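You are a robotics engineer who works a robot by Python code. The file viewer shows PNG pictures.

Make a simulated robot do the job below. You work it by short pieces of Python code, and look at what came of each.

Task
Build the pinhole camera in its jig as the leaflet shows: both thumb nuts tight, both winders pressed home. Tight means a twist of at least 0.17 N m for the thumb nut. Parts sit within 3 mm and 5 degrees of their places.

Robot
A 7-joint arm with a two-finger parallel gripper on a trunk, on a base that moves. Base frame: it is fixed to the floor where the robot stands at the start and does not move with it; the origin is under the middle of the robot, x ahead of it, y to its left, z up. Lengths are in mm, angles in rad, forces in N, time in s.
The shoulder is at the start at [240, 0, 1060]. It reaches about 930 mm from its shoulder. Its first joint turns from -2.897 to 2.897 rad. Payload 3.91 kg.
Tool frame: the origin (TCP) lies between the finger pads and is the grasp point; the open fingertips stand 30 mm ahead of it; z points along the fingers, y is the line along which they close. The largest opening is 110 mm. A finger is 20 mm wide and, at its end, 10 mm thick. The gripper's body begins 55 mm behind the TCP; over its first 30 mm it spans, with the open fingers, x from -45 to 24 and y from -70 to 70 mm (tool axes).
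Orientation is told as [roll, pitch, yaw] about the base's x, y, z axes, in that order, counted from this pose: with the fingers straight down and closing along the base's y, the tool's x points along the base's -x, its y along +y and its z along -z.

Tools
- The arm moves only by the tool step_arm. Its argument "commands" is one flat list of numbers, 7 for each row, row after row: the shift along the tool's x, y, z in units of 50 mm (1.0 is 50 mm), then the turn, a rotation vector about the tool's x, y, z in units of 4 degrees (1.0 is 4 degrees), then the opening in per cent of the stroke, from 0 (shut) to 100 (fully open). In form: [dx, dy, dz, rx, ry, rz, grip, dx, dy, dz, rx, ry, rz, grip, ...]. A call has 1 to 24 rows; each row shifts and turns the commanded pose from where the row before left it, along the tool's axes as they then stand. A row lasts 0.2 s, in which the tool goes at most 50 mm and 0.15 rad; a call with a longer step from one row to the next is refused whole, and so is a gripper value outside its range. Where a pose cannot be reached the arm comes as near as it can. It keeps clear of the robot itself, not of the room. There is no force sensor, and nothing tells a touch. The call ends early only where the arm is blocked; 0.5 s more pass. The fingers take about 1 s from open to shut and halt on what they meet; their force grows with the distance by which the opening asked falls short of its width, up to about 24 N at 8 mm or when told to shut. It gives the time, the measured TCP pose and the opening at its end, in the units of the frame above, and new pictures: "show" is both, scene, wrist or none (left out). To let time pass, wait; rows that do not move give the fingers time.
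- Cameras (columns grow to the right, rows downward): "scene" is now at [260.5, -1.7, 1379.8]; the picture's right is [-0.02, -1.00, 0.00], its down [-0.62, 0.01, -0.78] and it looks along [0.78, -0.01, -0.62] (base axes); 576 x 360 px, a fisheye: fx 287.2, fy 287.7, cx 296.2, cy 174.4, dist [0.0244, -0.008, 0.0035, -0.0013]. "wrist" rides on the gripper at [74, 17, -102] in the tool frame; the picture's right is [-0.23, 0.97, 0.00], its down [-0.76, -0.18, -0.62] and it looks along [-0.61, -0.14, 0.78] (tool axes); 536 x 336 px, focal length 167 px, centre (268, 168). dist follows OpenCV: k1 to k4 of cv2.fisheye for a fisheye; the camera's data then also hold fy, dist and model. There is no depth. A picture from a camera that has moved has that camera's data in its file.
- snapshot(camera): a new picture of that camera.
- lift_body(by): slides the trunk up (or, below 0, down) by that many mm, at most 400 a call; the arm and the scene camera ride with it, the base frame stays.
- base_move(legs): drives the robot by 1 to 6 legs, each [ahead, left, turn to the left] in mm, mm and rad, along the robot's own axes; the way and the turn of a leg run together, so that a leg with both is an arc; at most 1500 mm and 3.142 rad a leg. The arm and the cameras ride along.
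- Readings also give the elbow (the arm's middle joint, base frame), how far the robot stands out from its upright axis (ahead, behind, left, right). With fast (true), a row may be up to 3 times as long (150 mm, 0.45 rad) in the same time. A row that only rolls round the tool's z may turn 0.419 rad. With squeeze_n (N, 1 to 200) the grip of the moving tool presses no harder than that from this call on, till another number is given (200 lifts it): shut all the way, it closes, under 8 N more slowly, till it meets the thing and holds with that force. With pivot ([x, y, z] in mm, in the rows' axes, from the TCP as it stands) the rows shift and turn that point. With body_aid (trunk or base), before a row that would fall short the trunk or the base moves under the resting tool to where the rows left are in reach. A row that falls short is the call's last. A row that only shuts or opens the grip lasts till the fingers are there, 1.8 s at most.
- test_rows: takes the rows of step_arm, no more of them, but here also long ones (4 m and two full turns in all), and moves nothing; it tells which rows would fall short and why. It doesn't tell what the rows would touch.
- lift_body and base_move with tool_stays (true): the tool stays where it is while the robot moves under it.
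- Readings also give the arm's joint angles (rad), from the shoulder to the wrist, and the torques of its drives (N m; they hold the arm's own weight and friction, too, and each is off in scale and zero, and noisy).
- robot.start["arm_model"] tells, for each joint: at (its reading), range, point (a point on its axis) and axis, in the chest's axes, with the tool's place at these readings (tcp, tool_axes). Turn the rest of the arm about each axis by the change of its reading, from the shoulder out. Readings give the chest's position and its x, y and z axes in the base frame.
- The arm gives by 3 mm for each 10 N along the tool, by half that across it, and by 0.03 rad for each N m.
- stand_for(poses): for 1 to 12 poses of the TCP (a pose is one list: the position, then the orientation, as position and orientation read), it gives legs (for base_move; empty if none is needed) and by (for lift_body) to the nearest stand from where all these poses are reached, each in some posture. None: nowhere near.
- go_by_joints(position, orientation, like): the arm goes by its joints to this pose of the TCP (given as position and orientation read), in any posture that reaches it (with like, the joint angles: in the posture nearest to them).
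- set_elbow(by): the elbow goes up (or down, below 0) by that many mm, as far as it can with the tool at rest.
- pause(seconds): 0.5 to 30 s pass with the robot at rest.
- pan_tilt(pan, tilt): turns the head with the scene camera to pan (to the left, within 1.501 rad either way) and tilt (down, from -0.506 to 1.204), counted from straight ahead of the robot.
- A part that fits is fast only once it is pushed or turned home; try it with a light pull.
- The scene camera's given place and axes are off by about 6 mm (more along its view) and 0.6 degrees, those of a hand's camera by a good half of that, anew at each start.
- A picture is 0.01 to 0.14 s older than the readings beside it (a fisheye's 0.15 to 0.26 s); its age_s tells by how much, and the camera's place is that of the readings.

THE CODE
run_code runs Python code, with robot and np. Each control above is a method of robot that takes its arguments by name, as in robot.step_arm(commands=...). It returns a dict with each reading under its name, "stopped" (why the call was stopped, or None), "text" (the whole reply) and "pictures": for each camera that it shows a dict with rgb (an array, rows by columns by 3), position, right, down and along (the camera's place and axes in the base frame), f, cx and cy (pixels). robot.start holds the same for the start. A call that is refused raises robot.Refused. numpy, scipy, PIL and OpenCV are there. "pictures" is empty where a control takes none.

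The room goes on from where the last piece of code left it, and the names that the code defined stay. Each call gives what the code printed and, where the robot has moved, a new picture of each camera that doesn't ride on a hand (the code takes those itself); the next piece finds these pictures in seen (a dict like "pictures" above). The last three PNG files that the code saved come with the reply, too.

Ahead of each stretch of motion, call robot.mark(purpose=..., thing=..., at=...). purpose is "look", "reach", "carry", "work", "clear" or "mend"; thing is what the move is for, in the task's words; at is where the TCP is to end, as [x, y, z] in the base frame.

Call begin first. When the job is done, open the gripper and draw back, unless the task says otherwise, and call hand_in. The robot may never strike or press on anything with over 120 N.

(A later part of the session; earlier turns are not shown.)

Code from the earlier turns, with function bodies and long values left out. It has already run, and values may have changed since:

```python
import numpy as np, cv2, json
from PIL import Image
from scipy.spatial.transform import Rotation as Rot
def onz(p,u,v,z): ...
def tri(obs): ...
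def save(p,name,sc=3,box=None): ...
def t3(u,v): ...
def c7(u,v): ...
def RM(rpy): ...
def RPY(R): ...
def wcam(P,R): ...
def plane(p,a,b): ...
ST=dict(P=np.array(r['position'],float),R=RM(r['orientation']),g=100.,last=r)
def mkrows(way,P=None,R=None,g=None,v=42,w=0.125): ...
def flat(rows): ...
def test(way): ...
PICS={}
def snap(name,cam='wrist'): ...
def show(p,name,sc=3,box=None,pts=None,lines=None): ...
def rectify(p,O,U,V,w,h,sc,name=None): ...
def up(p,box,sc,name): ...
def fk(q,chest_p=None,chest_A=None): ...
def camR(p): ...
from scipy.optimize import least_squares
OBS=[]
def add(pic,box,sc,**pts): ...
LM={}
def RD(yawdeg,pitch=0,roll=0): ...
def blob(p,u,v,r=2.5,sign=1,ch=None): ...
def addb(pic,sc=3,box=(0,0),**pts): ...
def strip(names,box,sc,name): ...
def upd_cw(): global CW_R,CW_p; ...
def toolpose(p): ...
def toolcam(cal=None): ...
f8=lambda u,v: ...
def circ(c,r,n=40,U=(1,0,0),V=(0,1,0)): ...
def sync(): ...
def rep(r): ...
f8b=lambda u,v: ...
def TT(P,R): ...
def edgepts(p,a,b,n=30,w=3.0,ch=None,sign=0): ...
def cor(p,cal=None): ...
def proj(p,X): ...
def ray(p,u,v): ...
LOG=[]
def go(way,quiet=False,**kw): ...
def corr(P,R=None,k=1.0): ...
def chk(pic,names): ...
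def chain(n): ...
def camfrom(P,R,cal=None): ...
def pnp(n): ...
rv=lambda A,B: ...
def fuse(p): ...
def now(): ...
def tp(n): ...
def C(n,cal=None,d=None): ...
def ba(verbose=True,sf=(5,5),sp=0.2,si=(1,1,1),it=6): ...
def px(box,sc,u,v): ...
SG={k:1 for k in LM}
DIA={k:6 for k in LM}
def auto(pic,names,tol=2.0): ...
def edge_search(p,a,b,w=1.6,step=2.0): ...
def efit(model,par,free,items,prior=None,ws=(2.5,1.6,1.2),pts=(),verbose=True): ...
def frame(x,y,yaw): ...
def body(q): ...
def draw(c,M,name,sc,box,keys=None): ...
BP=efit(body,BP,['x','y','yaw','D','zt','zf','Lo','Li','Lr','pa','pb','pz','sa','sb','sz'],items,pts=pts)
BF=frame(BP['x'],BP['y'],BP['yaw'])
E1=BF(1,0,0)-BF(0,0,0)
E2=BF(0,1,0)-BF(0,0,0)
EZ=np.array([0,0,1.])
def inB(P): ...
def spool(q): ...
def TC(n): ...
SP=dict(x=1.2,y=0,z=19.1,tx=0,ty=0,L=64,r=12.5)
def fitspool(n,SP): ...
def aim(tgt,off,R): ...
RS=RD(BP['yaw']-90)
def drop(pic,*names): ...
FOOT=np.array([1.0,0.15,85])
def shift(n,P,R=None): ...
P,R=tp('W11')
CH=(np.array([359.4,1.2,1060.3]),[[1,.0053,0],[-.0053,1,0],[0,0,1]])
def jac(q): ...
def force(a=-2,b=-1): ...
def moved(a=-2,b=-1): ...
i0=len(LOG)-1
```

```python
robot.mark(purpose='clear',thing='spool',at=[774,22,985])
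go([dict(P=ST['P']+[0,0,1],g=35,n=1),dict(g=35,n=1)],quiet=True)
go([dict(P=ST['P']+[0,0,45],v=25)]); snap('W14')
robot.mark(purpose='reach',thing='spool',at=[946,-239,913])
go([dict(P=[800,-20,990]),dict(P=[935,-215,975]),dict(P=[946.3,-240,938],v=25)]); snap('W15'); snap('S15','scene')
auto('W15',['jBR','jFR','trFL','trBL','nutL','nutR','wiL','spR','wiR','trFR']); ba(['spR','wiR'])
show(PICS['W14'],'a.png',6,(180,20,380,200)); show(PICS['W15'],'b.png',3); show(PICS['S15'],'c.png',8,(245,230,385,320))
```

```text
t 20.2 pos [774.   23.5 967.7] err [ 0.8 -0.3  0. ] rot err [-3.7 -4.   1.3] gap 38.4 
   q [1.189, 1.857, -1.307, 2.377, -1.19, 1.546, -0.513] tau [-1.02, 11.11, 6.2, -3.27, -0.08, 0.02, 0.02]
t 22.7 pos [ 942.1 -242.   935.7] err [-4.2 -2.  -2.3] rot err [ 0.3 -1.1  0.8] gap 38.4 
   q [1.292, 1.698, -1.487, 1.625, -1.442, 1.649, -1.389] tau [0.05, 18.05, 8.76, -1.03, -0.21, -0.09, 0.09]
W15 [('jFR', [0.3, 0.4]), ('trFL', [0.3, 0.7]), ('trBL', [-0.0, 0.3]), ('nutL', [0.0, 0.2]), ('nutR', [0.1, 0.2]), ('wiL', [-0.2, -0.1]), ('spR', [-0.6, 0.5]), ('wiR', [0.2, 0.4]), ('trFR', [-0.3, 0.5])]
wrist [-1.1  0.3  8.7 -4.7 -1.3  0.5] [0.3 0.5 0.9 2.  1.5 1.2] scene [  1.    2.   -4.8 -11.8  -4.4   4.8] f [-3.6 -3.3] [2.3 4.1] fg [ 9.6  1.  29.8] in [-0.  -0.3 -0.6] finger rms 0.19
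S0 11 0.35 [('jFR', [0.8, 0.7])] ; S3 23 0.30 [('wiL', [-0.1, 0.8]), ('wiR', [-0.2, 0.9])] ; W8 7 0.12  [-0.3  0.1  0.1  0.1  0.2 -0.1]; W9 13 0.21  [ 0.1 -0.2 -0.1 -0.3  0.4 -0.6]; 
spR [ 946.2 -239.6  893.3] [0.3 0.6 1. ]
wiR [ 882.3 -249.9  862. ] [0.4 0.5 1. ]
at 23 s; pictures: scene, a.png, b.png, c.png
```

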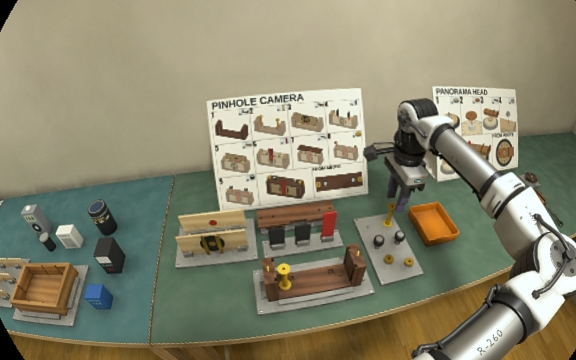

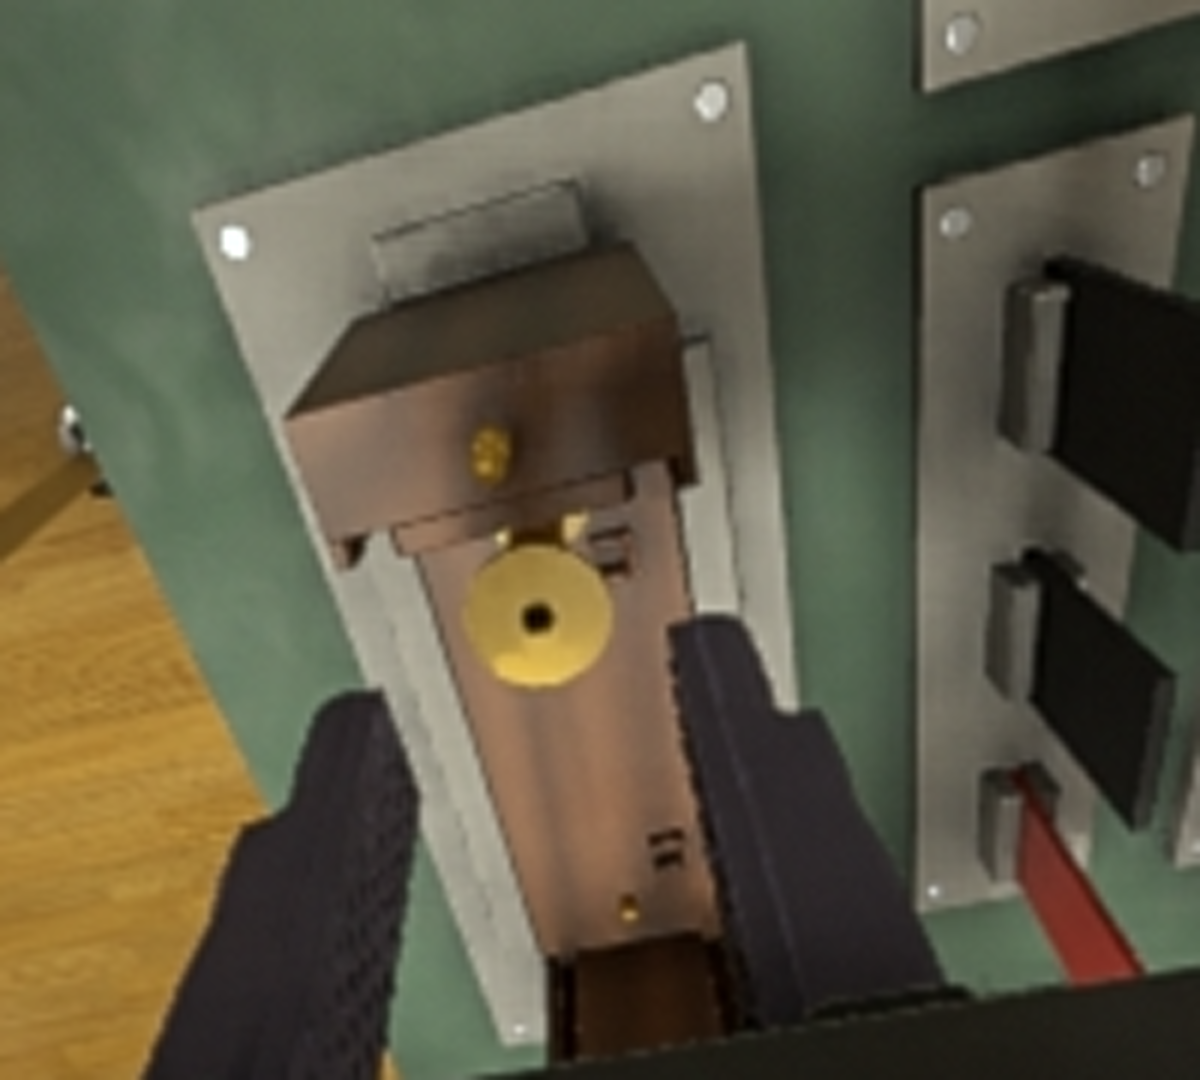

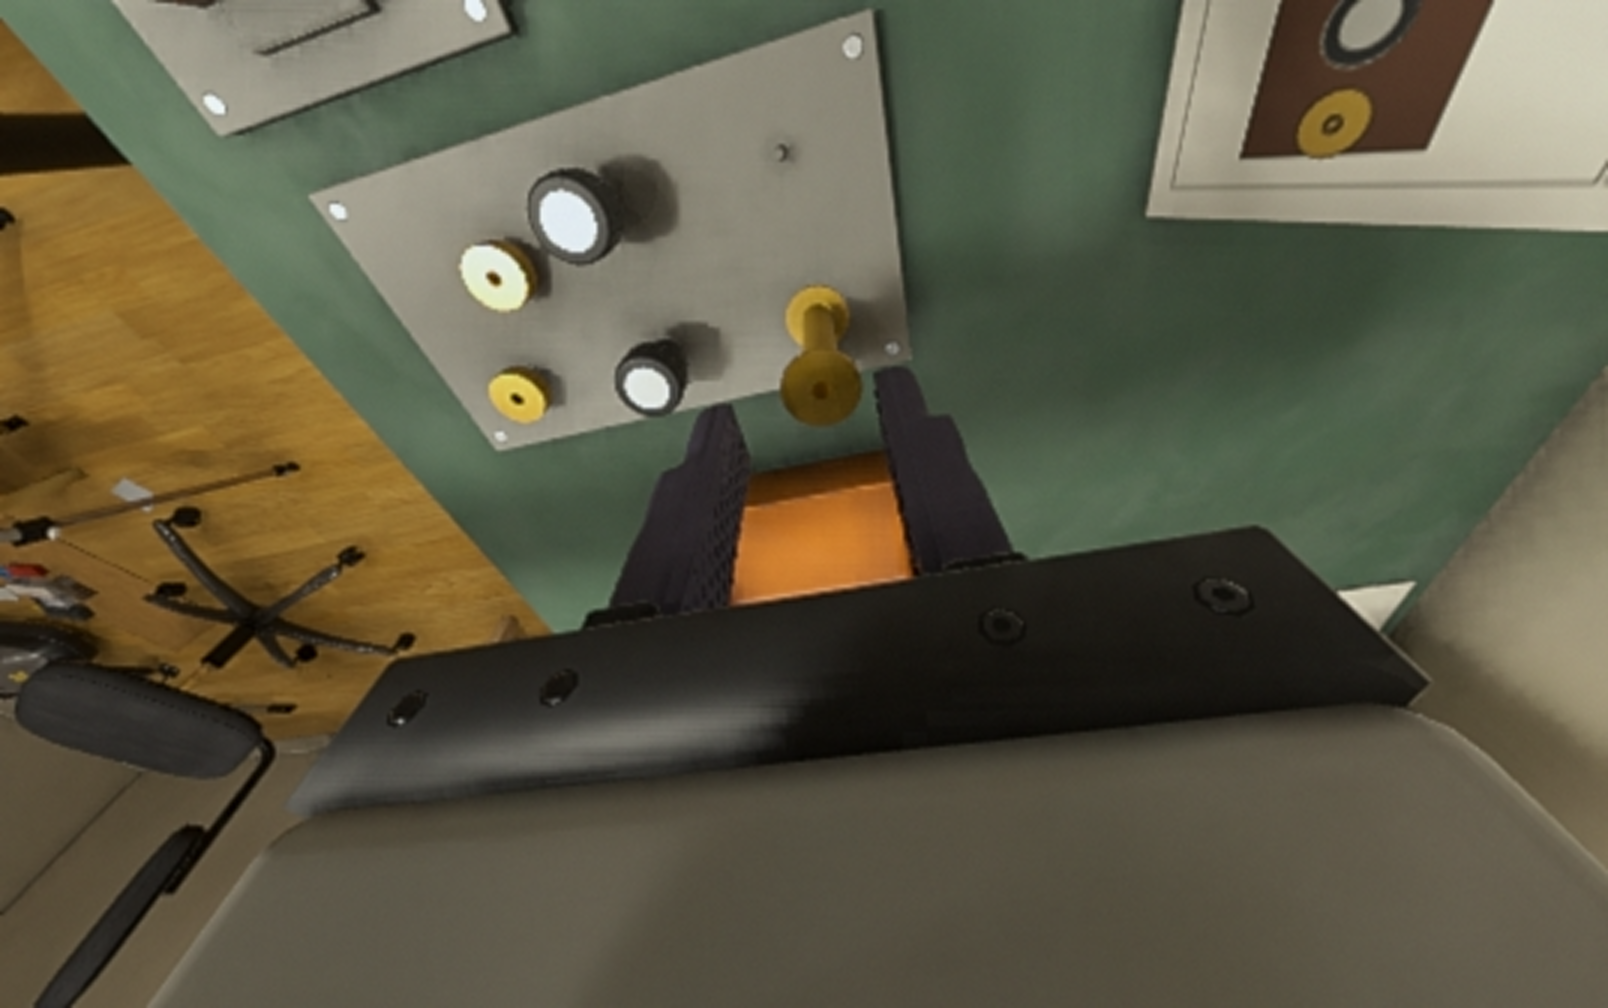

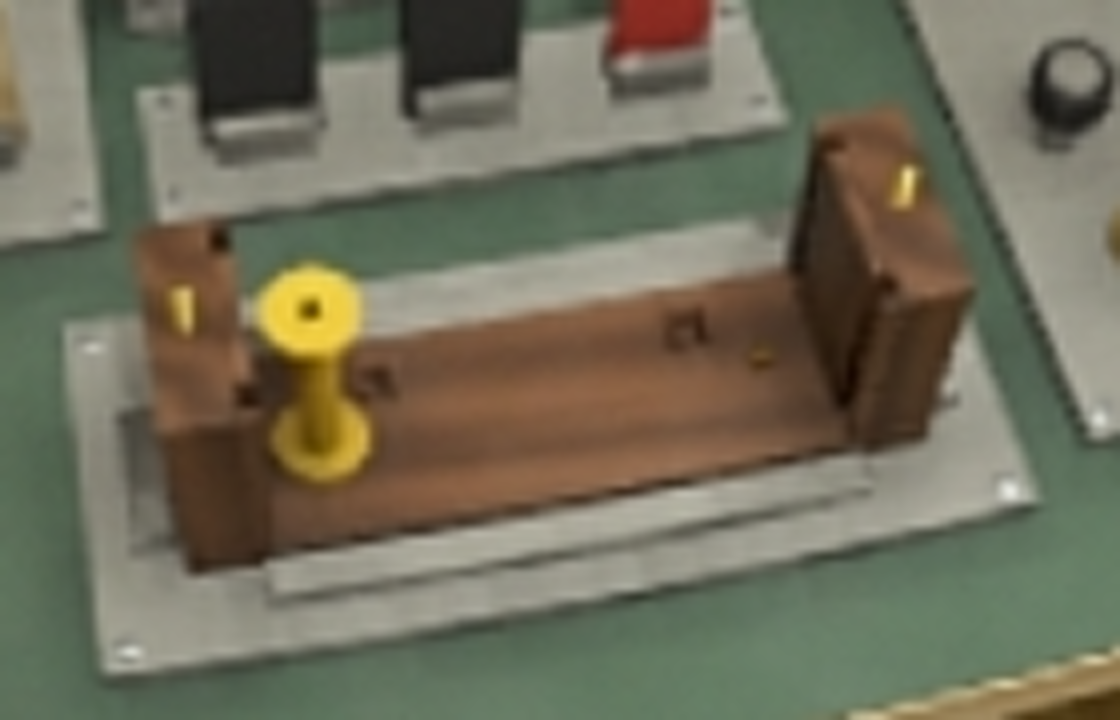

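```python
TRAY=['jFR','trFL','trBL','nutL','nutR','wiL','wiR','trFR']
def loc(n,names,tol=2.0,quiet=True):
    """pose of one picture from fixed landmarks and its readings"""
    p=PICS[n];tp(n);pc=C(n);ob=[]
    for k in names:
        q=proj(pc,LM[k])
        if not(4<q[0]<531 and 4<q[1]<230): continue
        r=max(1.8,np.linalg.norm(proj(pc,circ(LM[k],DIA.get(k,6)/2,12))-q,axis=1).max()+0.6);o=np.array(blob(p,*q,r,SG.get(k,1)))
        if np.hypot(*(o-q))<tol: ob.append((k,o))
    if not ob: print('no landmarks');return tp(n)
    X=np.array([LM[k] for k,o in ob]);uv=np.array([o for k,o in ob])
    s=least_squares(lambda d:np.r_[(np.atleast_2d(proj(C(n,None,d),X))-uv).ravel()/.25,d/np.array([.55]*3+[1.1]*3)],np.zeros(6),loss='soft_l1',f_scale=1.5)
    p['d']=s.x;e=s.fun[:-6].reshape(-1,2)*.25
    print(n,'loc',len(ob),'rms %.2f'%np.sqrt((e**2).mean()),s.x,[(k,np.round(q,1).tolist()) for (k,o),q in zip(ob,e) if np.abs(q).max()>.5]);return tp(n)
tg=LM['spR']+[0,0,19]
go([dict(shift('W15',tg+[0,0,10],RS),n=1),dict(shift('W15',tg,RS),v=10)]); snap('W16')
P,R=loc('W16',TRAY); print(R.T@(LM['spR']-P),rv(R,RS))
```

```text
t 23.5 pos [ 948.7 -238.9  914.1] err [-1.6 -1.1 -0.6] rot err [-3.   0.4 -4.3] gap 38.4 
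   q [1.274, 1.672, -1.518, 1.618, -1.47, 1.621, -1.384] tau [-0.14, 17.53, 8.65, -0.83, -0.19, -0.09, 0.09]
W16 loc 8 rms 0.13 [-0.  -0.2  0.1 -0.1 -0.3 -0.4] []
[ 0.  -2.5 20.9] [-3.6  0.8 -5.6]
at 23 s; pictures: scene
```

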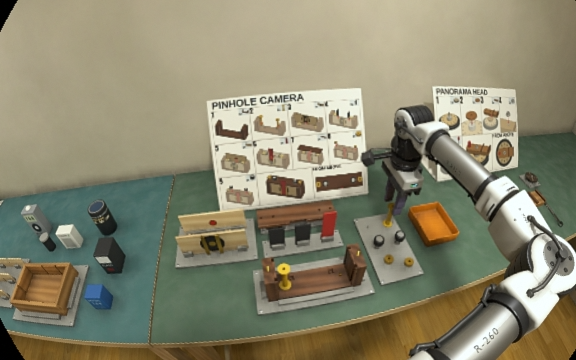

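```python
go([dict(shift('W16',tg,RS),n=1),dict(g=0,n=1)],squeeze_n=15); snap('W17'); P,R=loc('W17',TRAY); o=R.T@(LM['spR']-P); print(o,rv(R,RS))
q=fitspool('W17',dict(SP,x=o[0],z=o[2])); print(spool(q)['foot'])
assert 22<ST['last']['finger_gap']<26
robot.mark(purpose='carry',thing='spool',at=[795,-95,922])
Pc=ST['P'].copy(); h=BF(0,-55,1020)
go([dict(P=Pc+[0,0,20],v=20),dict(P=Pc+[0,0,55]),dict(P=[900,-195,1015]),dict(P=h+[12,-10,5]),dict(P=h-[0,0,10],n=1)]); snap('W18')
q=fitspool('W18',q); print(spool(q)['foot'])
P,R=loc('W18',['jFR','jBR','mFR','mBR','lidSR','lidWR','trBL']); print(inB(P+R@spool(q)['foot']))
draw(C('W18'),body(BP),'a.png',6,(160,0,400,200),keys=['outer','top','vo','inner','floorF','floorB'])
```

```text
t 24.9 pos [ 947.1 -239.2  912.4] err [-0.7 -0.9 -0.3] rot err [ 1.8  0.5 -1.5] gap 24.4 
   q [1.281, 1.667, -1.517, 1.621, -1.468, 1.618, -1.396] tau [-0.44, 17.97, 8.75, -0.9, -0.11, -0.01, 0.06]
W17 loc 8 rms 0.09 [-0.2 -0.2  0.1  0.1 -0.  -0.5] []
[-0.2 -0.7 19.2] [4.9 0.4 2.7]
{'x': (-0.22, 0.24), 'y': (-0.15, 0.13), 'z': (19.77, 0.41), 'tx': (-0.88, 0.15), 'ty': (-0.67, 0.14)}
[('t0', 2, 0.37)] [('hole', [-0.4, -0.7])]
[-1.1 -0.9 85.8]
t 27.1 pos [ 792.9  -90.4 1008.6] err [-0.9 -0.3 -1.4] rot err [ 0.8 -0.1 -1. ] gap 24.3 
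   q [1.459, 1.824, -1.223, 2.236, -1.154, 1.672, -0.897] tau [-0.99, 11.74, 6.91, -3.28, -0.03, 0.02, 0.0]
{'x': (-0.09, 0.21), 'y': (-0.18, 0.11), 'z': (19.55, 0.36), 'tx': (-0.66, 0.15), 'ty': (-0.75, 0.16)}
[('b17', 2, -0.37), ('b18', 2, -0.32), ('b1', 2, 0.36), ('b3', 2, -0.33), ('b4', 2, -0.44), ('b5', 2, -0.39), ('b6', 2, -0.37), ('t0', 2, 0.31), ('t3', 2, -0.31)] []
[-0.8 -1.  85.5]
W18 loc 6 rms 0.30 [-0.2 -0.5 -0.3 -0.3  0.6  0.3] [('jFR', [0.3, 1.0])]
[ -2.2 -56.  922.8]
at 27 s; pictures: scene, a.png
```

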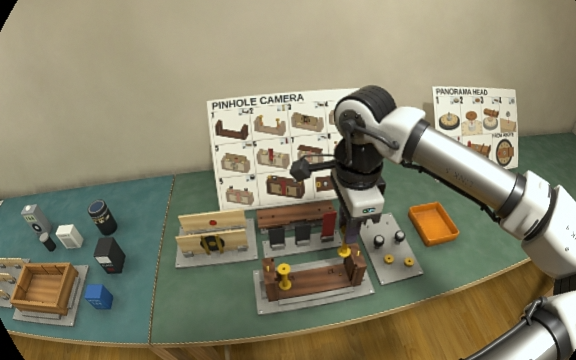

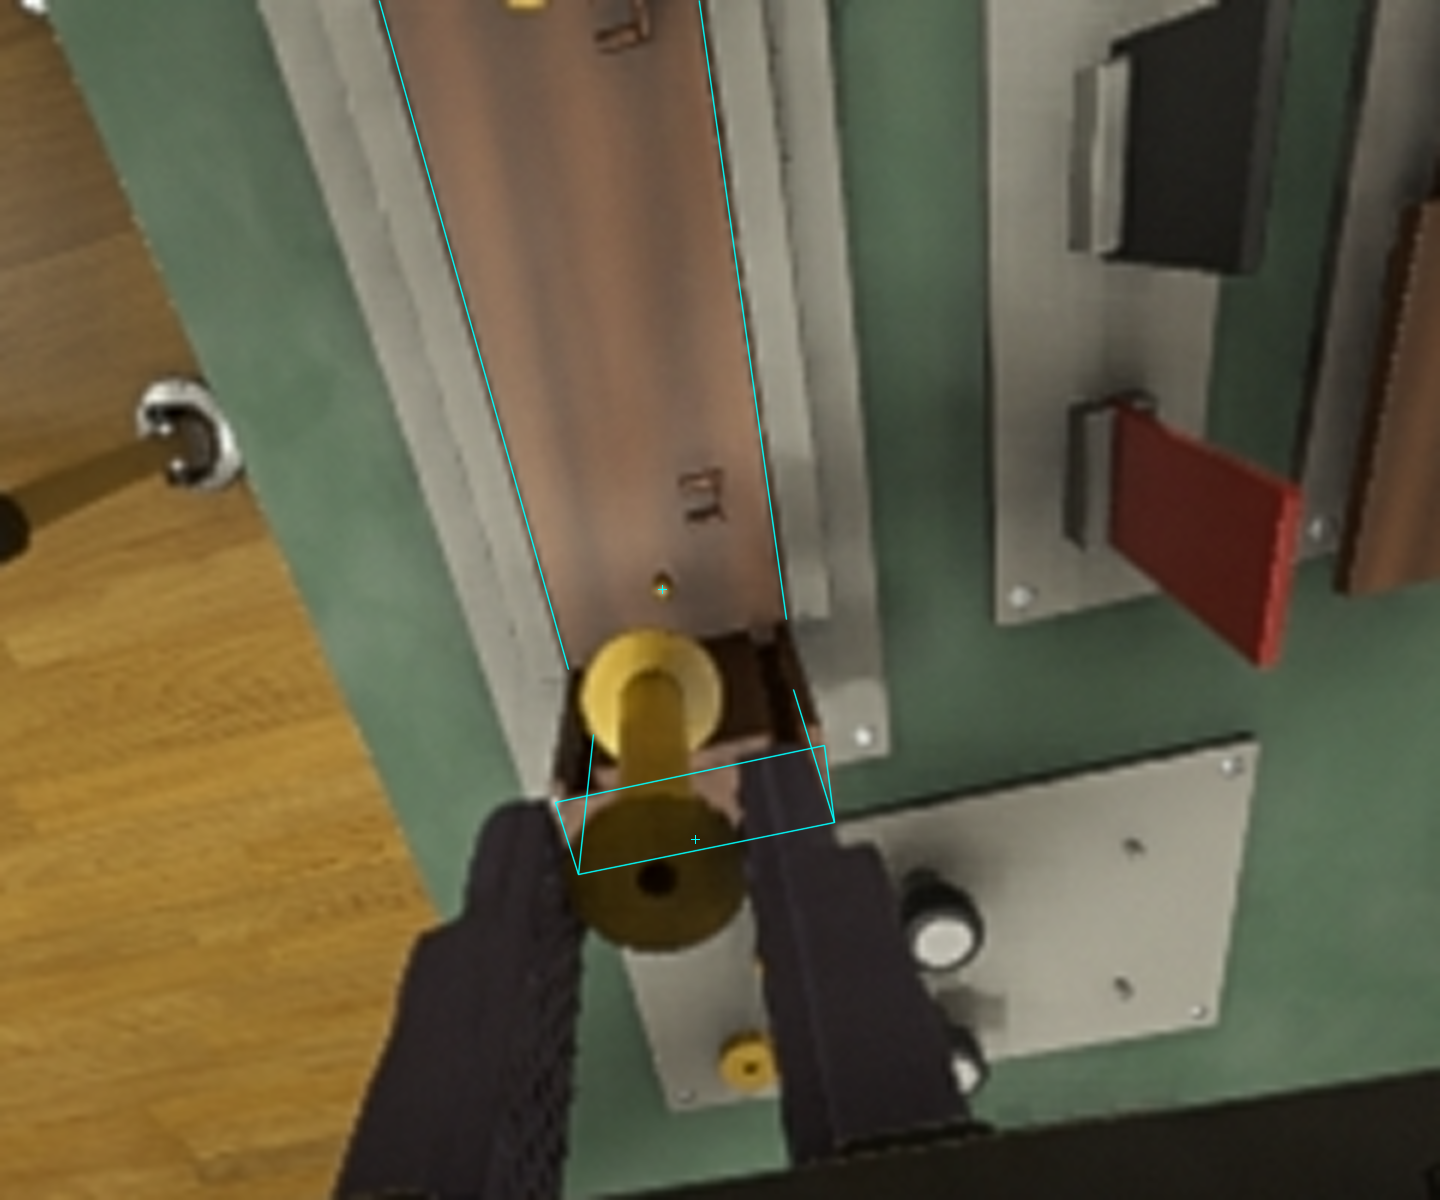

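```python
FOOT=np.array([-0.55,-1.05,85]); RIGHT=['jBR','mFR','mBR','lidSR','lidWR','trBL','wiL']
go([dict(shift('W18',aim(BF(0,-57.5,875),FOOT,RS),RS),v=30),dict(shift('W18',aim(BF(0,-59.5,851),FOOT,RS),RS),v=10)]); snap('W19')
P,R=loc('W19',RIGHT); print(inB(P+R@FOOT),rv(R,RS))
draw(C('W19'),body(BP),'a.png',8,(200,40,400,200),keys=['outer','top','vo','inner','floorF','floorB'])
```

```text
t 28.5 pos [795.9 -94.  937. ] err [-0.7 -0.8 -0.6] rot err [-2.8  1.6  3.2] gap 24.3 
   q [1.456, 1.747, -1.396, 2.297, -1.325, 1.585, -0.883] tau [-0.09, 11.79, 6.95, -1.75, -0.19, -0.07, 0.01]
W19 loc 6 rms 0.28 [-0.3  0.1  0.4  0.6 -0.5 -0.6] [('wiL', [-0.7, -0.2])]
[ -0.  -59.8 852.4] [-2.7  0.6  3.4]
at 29 s; pictures: scene, a.png
```

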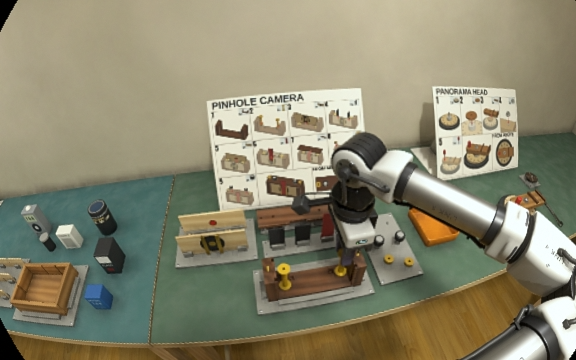

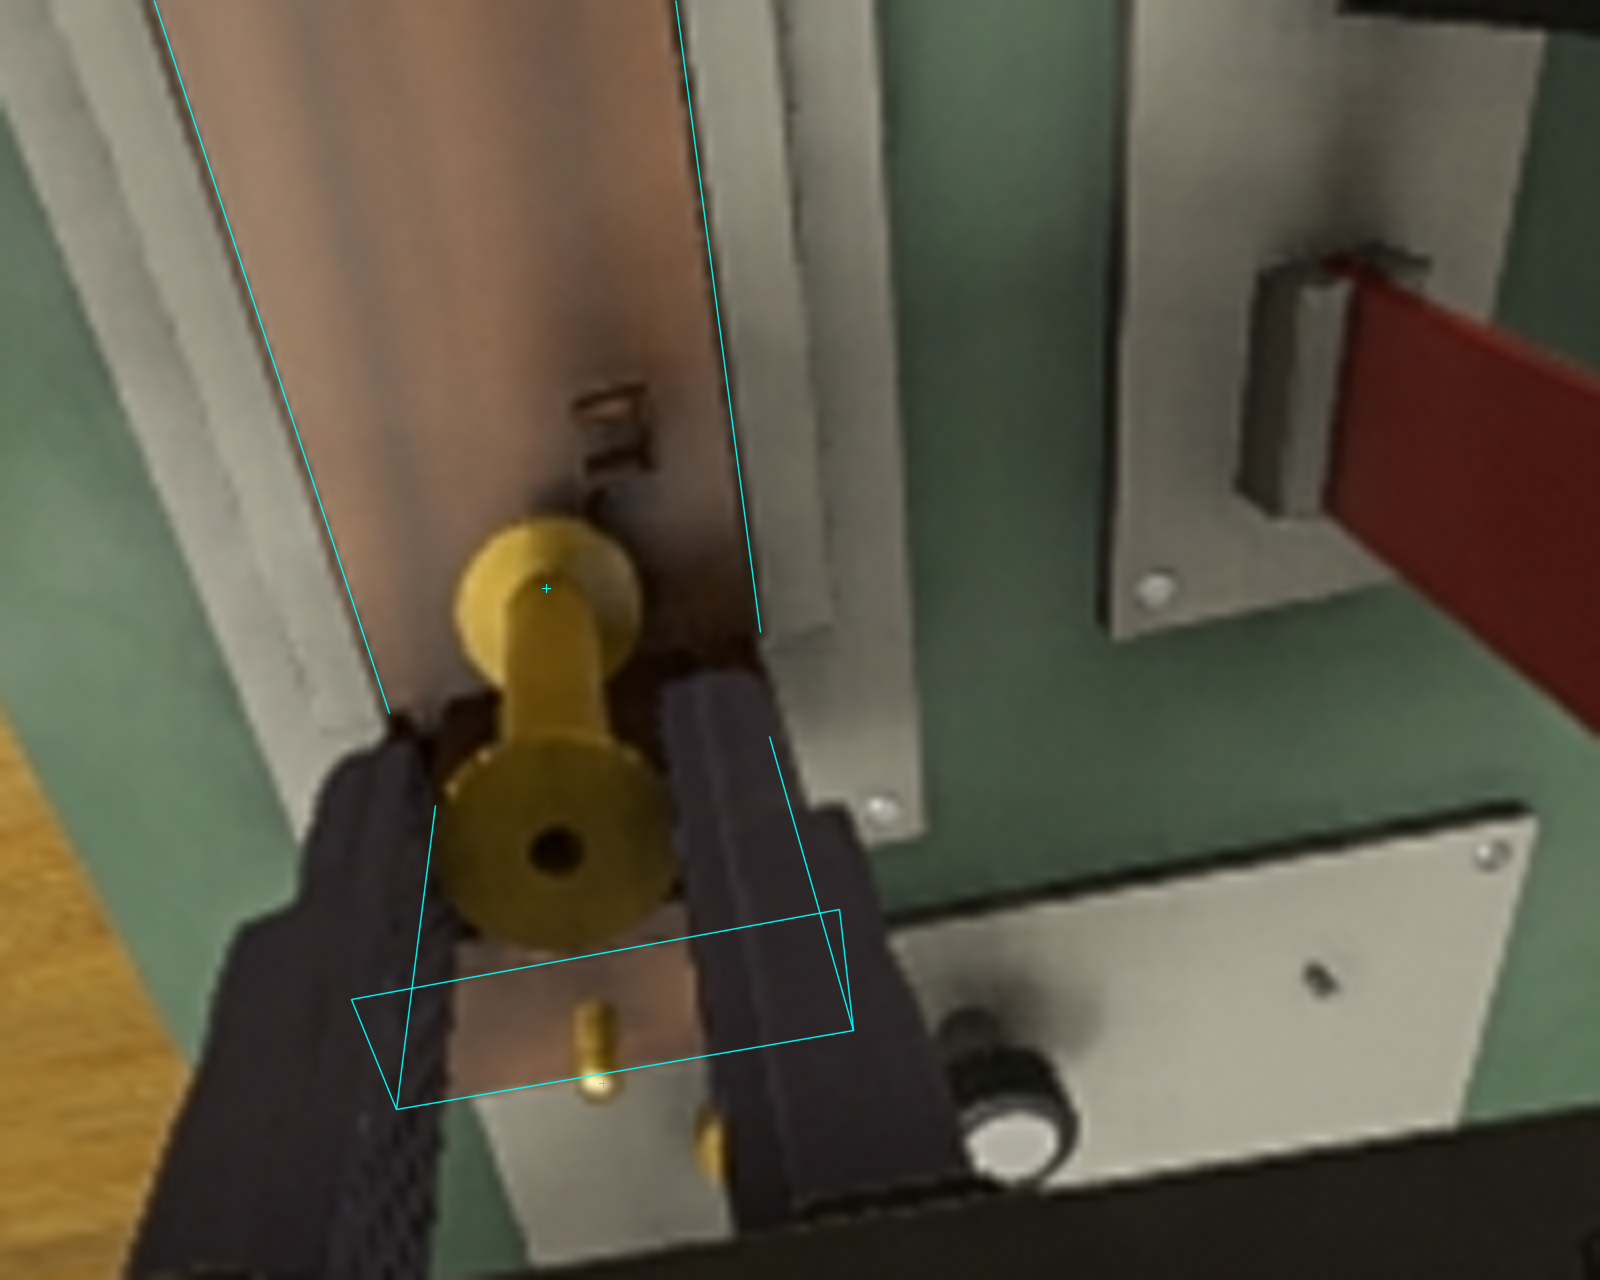

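```python
robot.mark(purpose='carry',thing='spool',at=[795,-95,922])
go([dict(P=ST['P']-0.2*E2-[0,0,12],v=4),dict(P=ST['P']-0.2*E2-[0,0,17],v=2.5)]); moved()
snap('W20'); print(blob(PICS['W20'],269,146,4,-1),blob(PICS['W19'],269,146,4,-1))
P,R=loc('W20',RIGHT); print(inB(P+R@FOOT))
```

```text
t 29.9 pos [796.6 -93.2 922.7] err [-0.1  0.1  2. ] rot err [-2.1  0.6  3.6] gap 24.3 
   q [1.452, 1.731, -1.433, 2.307, -1.361, 1.566, -0.876] tau [-0.47, 11.11, 5.11, -1.35, -0.13, -0.22, 0.0]
   asked [ -0.   -0.2 -17. ] went [  0.4   1.1 -14.8] [  0.8   0.7 -14.4] force [ 0.9  0.7 -5.8] [-0.03, 0.11, 0.01]
(np.float64(269.0192491190019), np.float64(145.8252466360945)) (np.float64(269.0417942713025), np.float64(145.8196721311475))
W20 loc 5 rms 0.24 [-0.4 -0.5  0.2  0.   0.2  0. ] []
[  0.6 -59.6 837.8]
at 30 s; pictures: scene
```

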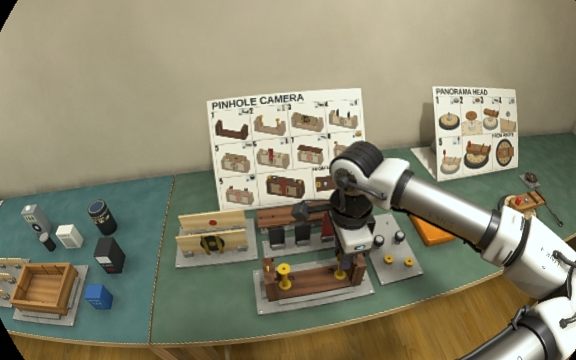

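```python
print('front TL',tri([(C('W2'),*px((190,0),7,1657,503)),(C('S3'),*px((165,90),6,63,886))]))
print('front TR',tri([(C('W2'),*px((190,0),7,914,650)),(C('S3'),*px((165,90),6,485,838))]))
print('back TL',tri([(C('W2'),*px((190,0),7,1528,768)),(C('S3'),*px((165,90),6,80,760))]))
print('back TR',tri([(C('W2'),*px((190,0),7,905,877)),(C('S3'),*px((165,90),6,470,712))]))
robot.mark(purpose='clear',thing='spool',at=[796,-94,970])
go([dict(P=ST['P']+[0,0,2],g=35,n=1),dict(g=35,n=1)],quiet=True)
go([dict(P=ST['P']+[0,0,45],v=25)],quiet=True); snap('W21')
robot.mark(purpose='reach',thing='front panel',at=[865,190,910])
go([dict(P=[797,-60,990]),dict(P=[812,165,995]),dict(P=[818,180,990],n=1)]); snap('W22'); snap('S22','scene')
show(PICS['W22'],'a.png',3); show(PICS['W21'],'b.png',6,(180,20,400,200))
```

```text
front TL (array([851.2, 268.7, 899.1]), [array([-0.4, -0.5]), array([-0.3, -0.4])])
front TR (array([877.7, 109.7, 900.5]), [array([-0.7, -0.4]), array([-0.5, -0.3])])
back TL (array([914.9, 279.8, 899.1]), [array([-0.2, -0.3]), array([-0.1, -0.3])])
back TR (array([940.3, 121.7, 901.5]), [array([-0.1, -0.1]), array([-0.1, -0.1])])
t 33.7 pos [819.9 180.5 990. ] err [ 1.9  0.5 -0. ] rot err [-3.4 -0.4  2.8] gap 38.5 
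   q [0.646, 1.881, -1.368, 2.084, -1.204, 1.592, -0.267] tau [0.03, 12.68, 7.86, -2.67, -0.23, -0.12, 0.06]
at 34 s; pictures: scene, a.png, b.png
```

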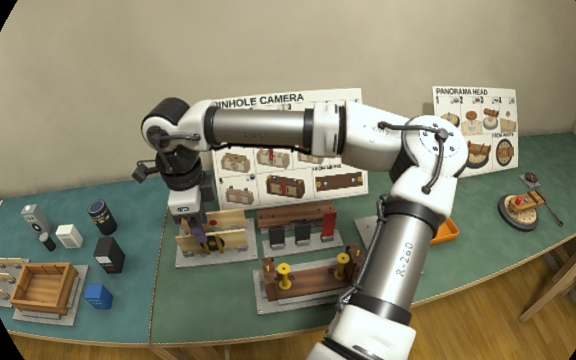

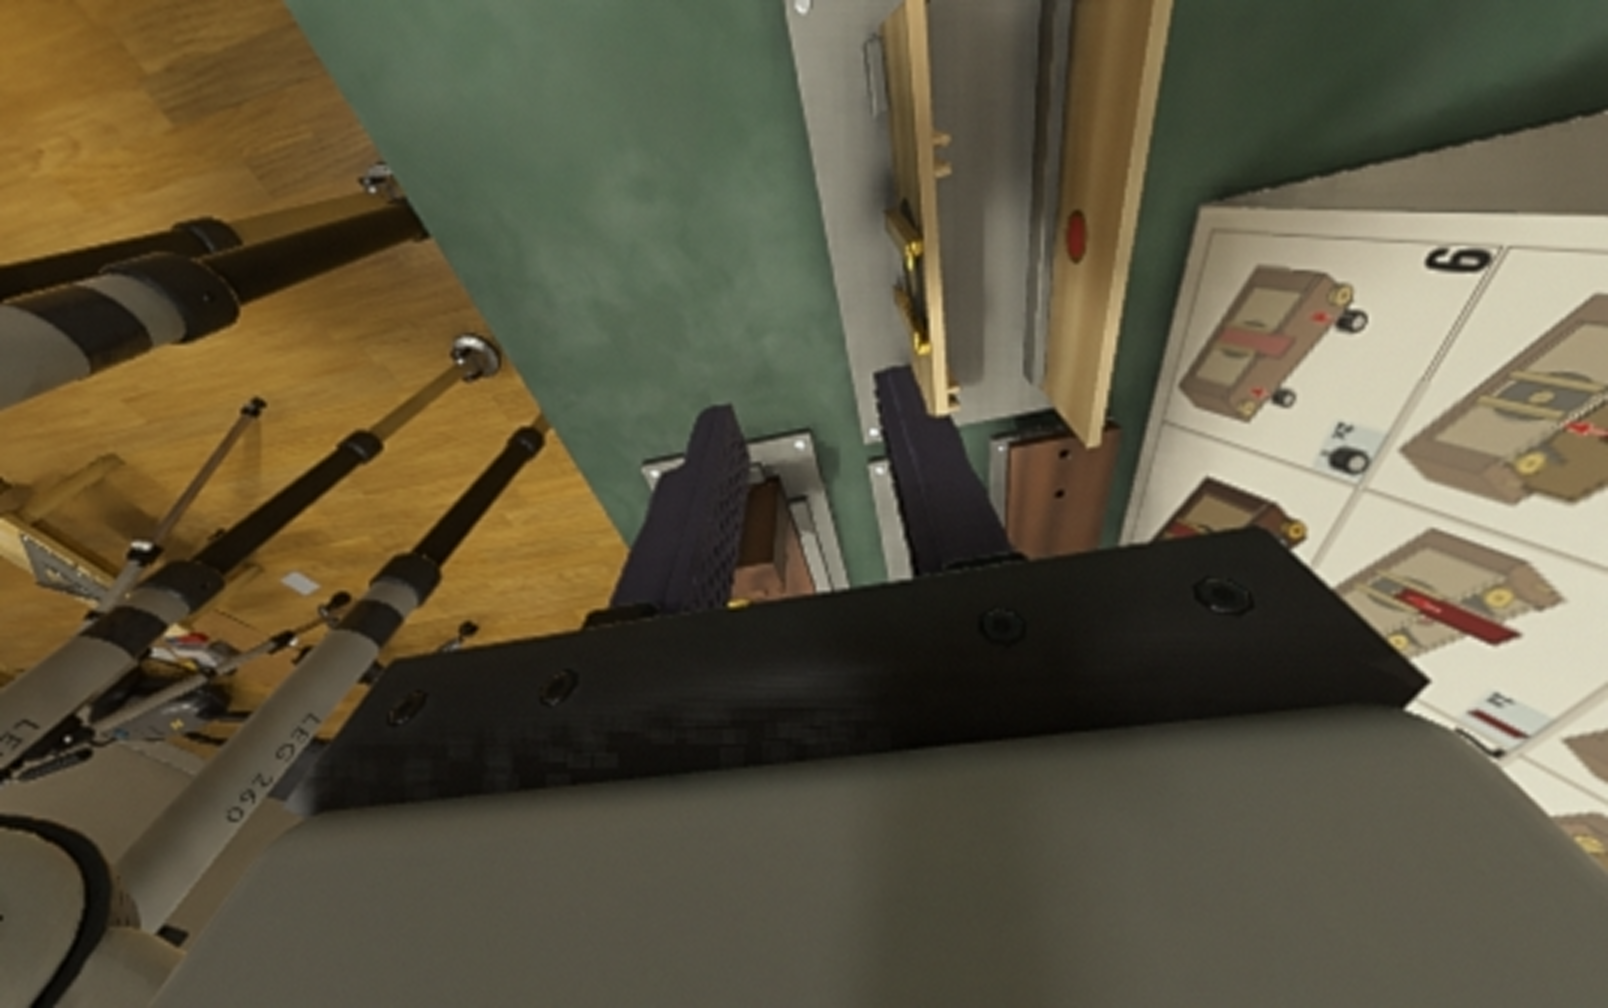

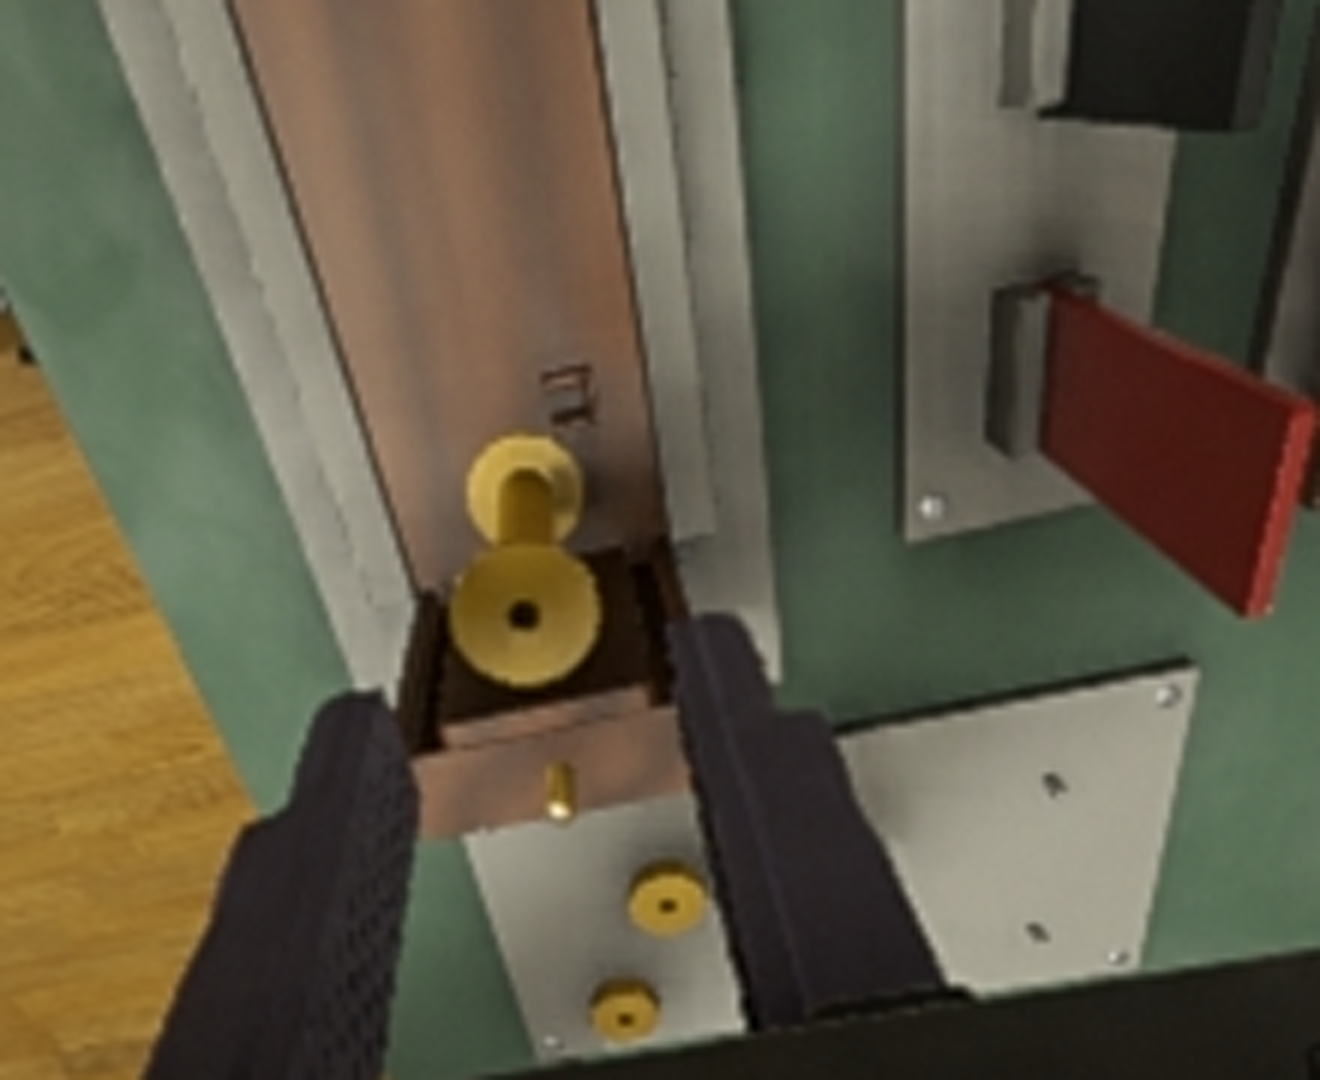

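```python
auto('W22',['jFL','jBL','pFR','mFL','lFL','lidSL','lidWL']); ba(['pFR','pFL','red','lidSL'])
def panel(q):
    B=frame(q['x'],q['y'],q['yaw']);M={};t=q['t']/2;L=q['L']/2;zt=q['zt'];zb=zt-q['H'];k=q['lean']/1000
    G=lambda a,b,z:B(a+k*(z-zt),b,z)
    for m,s in(('F',-1),('B',1)):
        M['top'+m]=(G(s*t,L,zt),G(s*t,-L,zt)); M['bot'+m]=(G(s*t,L,zb),G(s*t,-L,zb))
        M['vL'+m]=(G(s*t,L,zb),G(s*t,L,zt)); M['vR'+m]=(G(s*t,-L,zb),G(s*t,-L,zt))
    M['endL']=(G(-t,L,zt),G(t,L,zt));M['endR']=(G(-t,-L,zt),G(t,-L,zt))
    return M
FP=dict(x=864.5,y=189.2,yaw=9.5,t=4.5,L=161,zt=899,H=68,lean=0)
KP=dict(FP,x=927.6,y=200.7)
w2,w22=C('W2'),C('W22')
FP=efit(panel,FP,['x','y','yaw','t','L','zt','lean'],[(w2,'topB',.02,.2),(w2,'topB',.36,.68),(w2,'topB',.83,.98),(w2,'topF',.03,.35),(w2,'topF',.65,.97),(w2,'vLF',.3,.95),(w2,'vRF',.25,.95),(w2,'endR',0,1),(w2,'endL',0,1),(w22,'topB',.05,.18),(w22,'topB',.36,.68),(w22,'topF',.05,.35),(w22,'topF',.7,.95),(w22,'endR',0.1,.9),(w22,'vRF',.6,.95),(C('S3'),'vLF',.3,.9),(C('S3'),'vRF',.3,.9),(C('W1'),'vRF',.3,.9)],ws=(2,1.4,1.1),prior=dict(lean=20,t=1))
KP=efit(panel,KP,['x','y','yaw','t','L','zt','lean'],[(w2,'topB',.02,.5),(w2,'topB',.85,.98),(w2,'topF',.03,.5),(w2,'vLF',.3,.95),(w2,'vRF',.25,.95),(w2,'endR',0,1),(w22,'topB',.1,.98),(w22,'topF',.1,.95),(w22,'endR',0.1,.9),(w22,'vRF',.3,.95),(C('S3'),'vLF',.3,.9),(C('S3'),'vRF',.3,.9)],ws=(2,1.4,1.1),prior=dict(lean=20,t=1))
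M=panel(FP);M.update({'k'+k:v for k,v in panel(KP).items()})
draw(w22,M,'a.png',8,(260,0,400,155)); draw(w2,M,'b.png',10,(300,45,435,135))
PF=frame(FP['x'],FP['y'],FP['yaw']); U=PF(0,-1,0)-PF(0,0,0)
a=[rectify(c,PF(-FP['t']/2-d,50,FP['zt']+10),U,-EZ,100,85,7) for c,d in((w2,0),(C('S3'),0))]
Image.fromarray(np.hstack(a)).save('c.png')
```

```text
W22 [('jFL', [0.5, 0.1]), ('jBL', [0.4, -0.4]), ('pFR', [1.1, -1.0]), ('mFL', [0.7, -0.4]), ('lFL', [1.5, -1.0]), ('lidSL', [0.5, 0.5]), ('lidWL', [1.0, 0.0])]
wrist [-0.9  0.3  8.7 -4.4 -2.1  1. ] [0.2 0.5 0.9 2.  1.5 1.1] scene [  0.7   2.2  -4.5 -11.7  -3.8   4.8] f [-2.3 -3.3] [2.2 4.1] fg [ 9.6  1.  29.8] in [-0.  -0.3 -0.5] finger rms 0.19
S0 11 0.33 [('jFR', [0.7, 0.7])] ; S3 23 0.31 [('wiL', [-0.1, 0.8]), ('wiR', [-0.2, 0.9]), ('pFR', [0.1, 0.7])] ; W8 7 0.12  [-0.2  0.2  0.2  0.   0.1 -0. ]; W9 13 0.23  [ 0.3 -0.1  0.1 -0.2  0.2 -0.5]; 
lidSL [961.   86.  846.6] [0.5 0.4 1. ]
pFL [822.4 276.1 831.3] [0.7 1.5 2.1]
pFR [854.6  94.9 828.5] [0.4 0.3 1.1]
red [927.7 201.7 864.2] [1.1 0.9 1.8]
{'x': (866.46, 0.11), 'y': (190.45, 0.24), 'yaw': (9.82, 0.08), 't': (4.92, 0.12), 'L': (161.44, 0.4), 'zt': (897.32, 0.37), 'lean': (-6.88, 9.56)}
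[('vRF', 6, 0.39)] []
{'x': (929.42, 0.44), 'y': (200.12, 0.44), 'yaw': (9.81, 0.12), 't': (5.12, 0.18), 'L': (160.87, 0.56), 'zt': (898.75, 0.84), 'lean': (11.43, 14.65)}
[('vRF', 1, 1.35), ('vRF', 5, -0.61)] []
at 34 s; pictures: a.png, b.png, c.png
```

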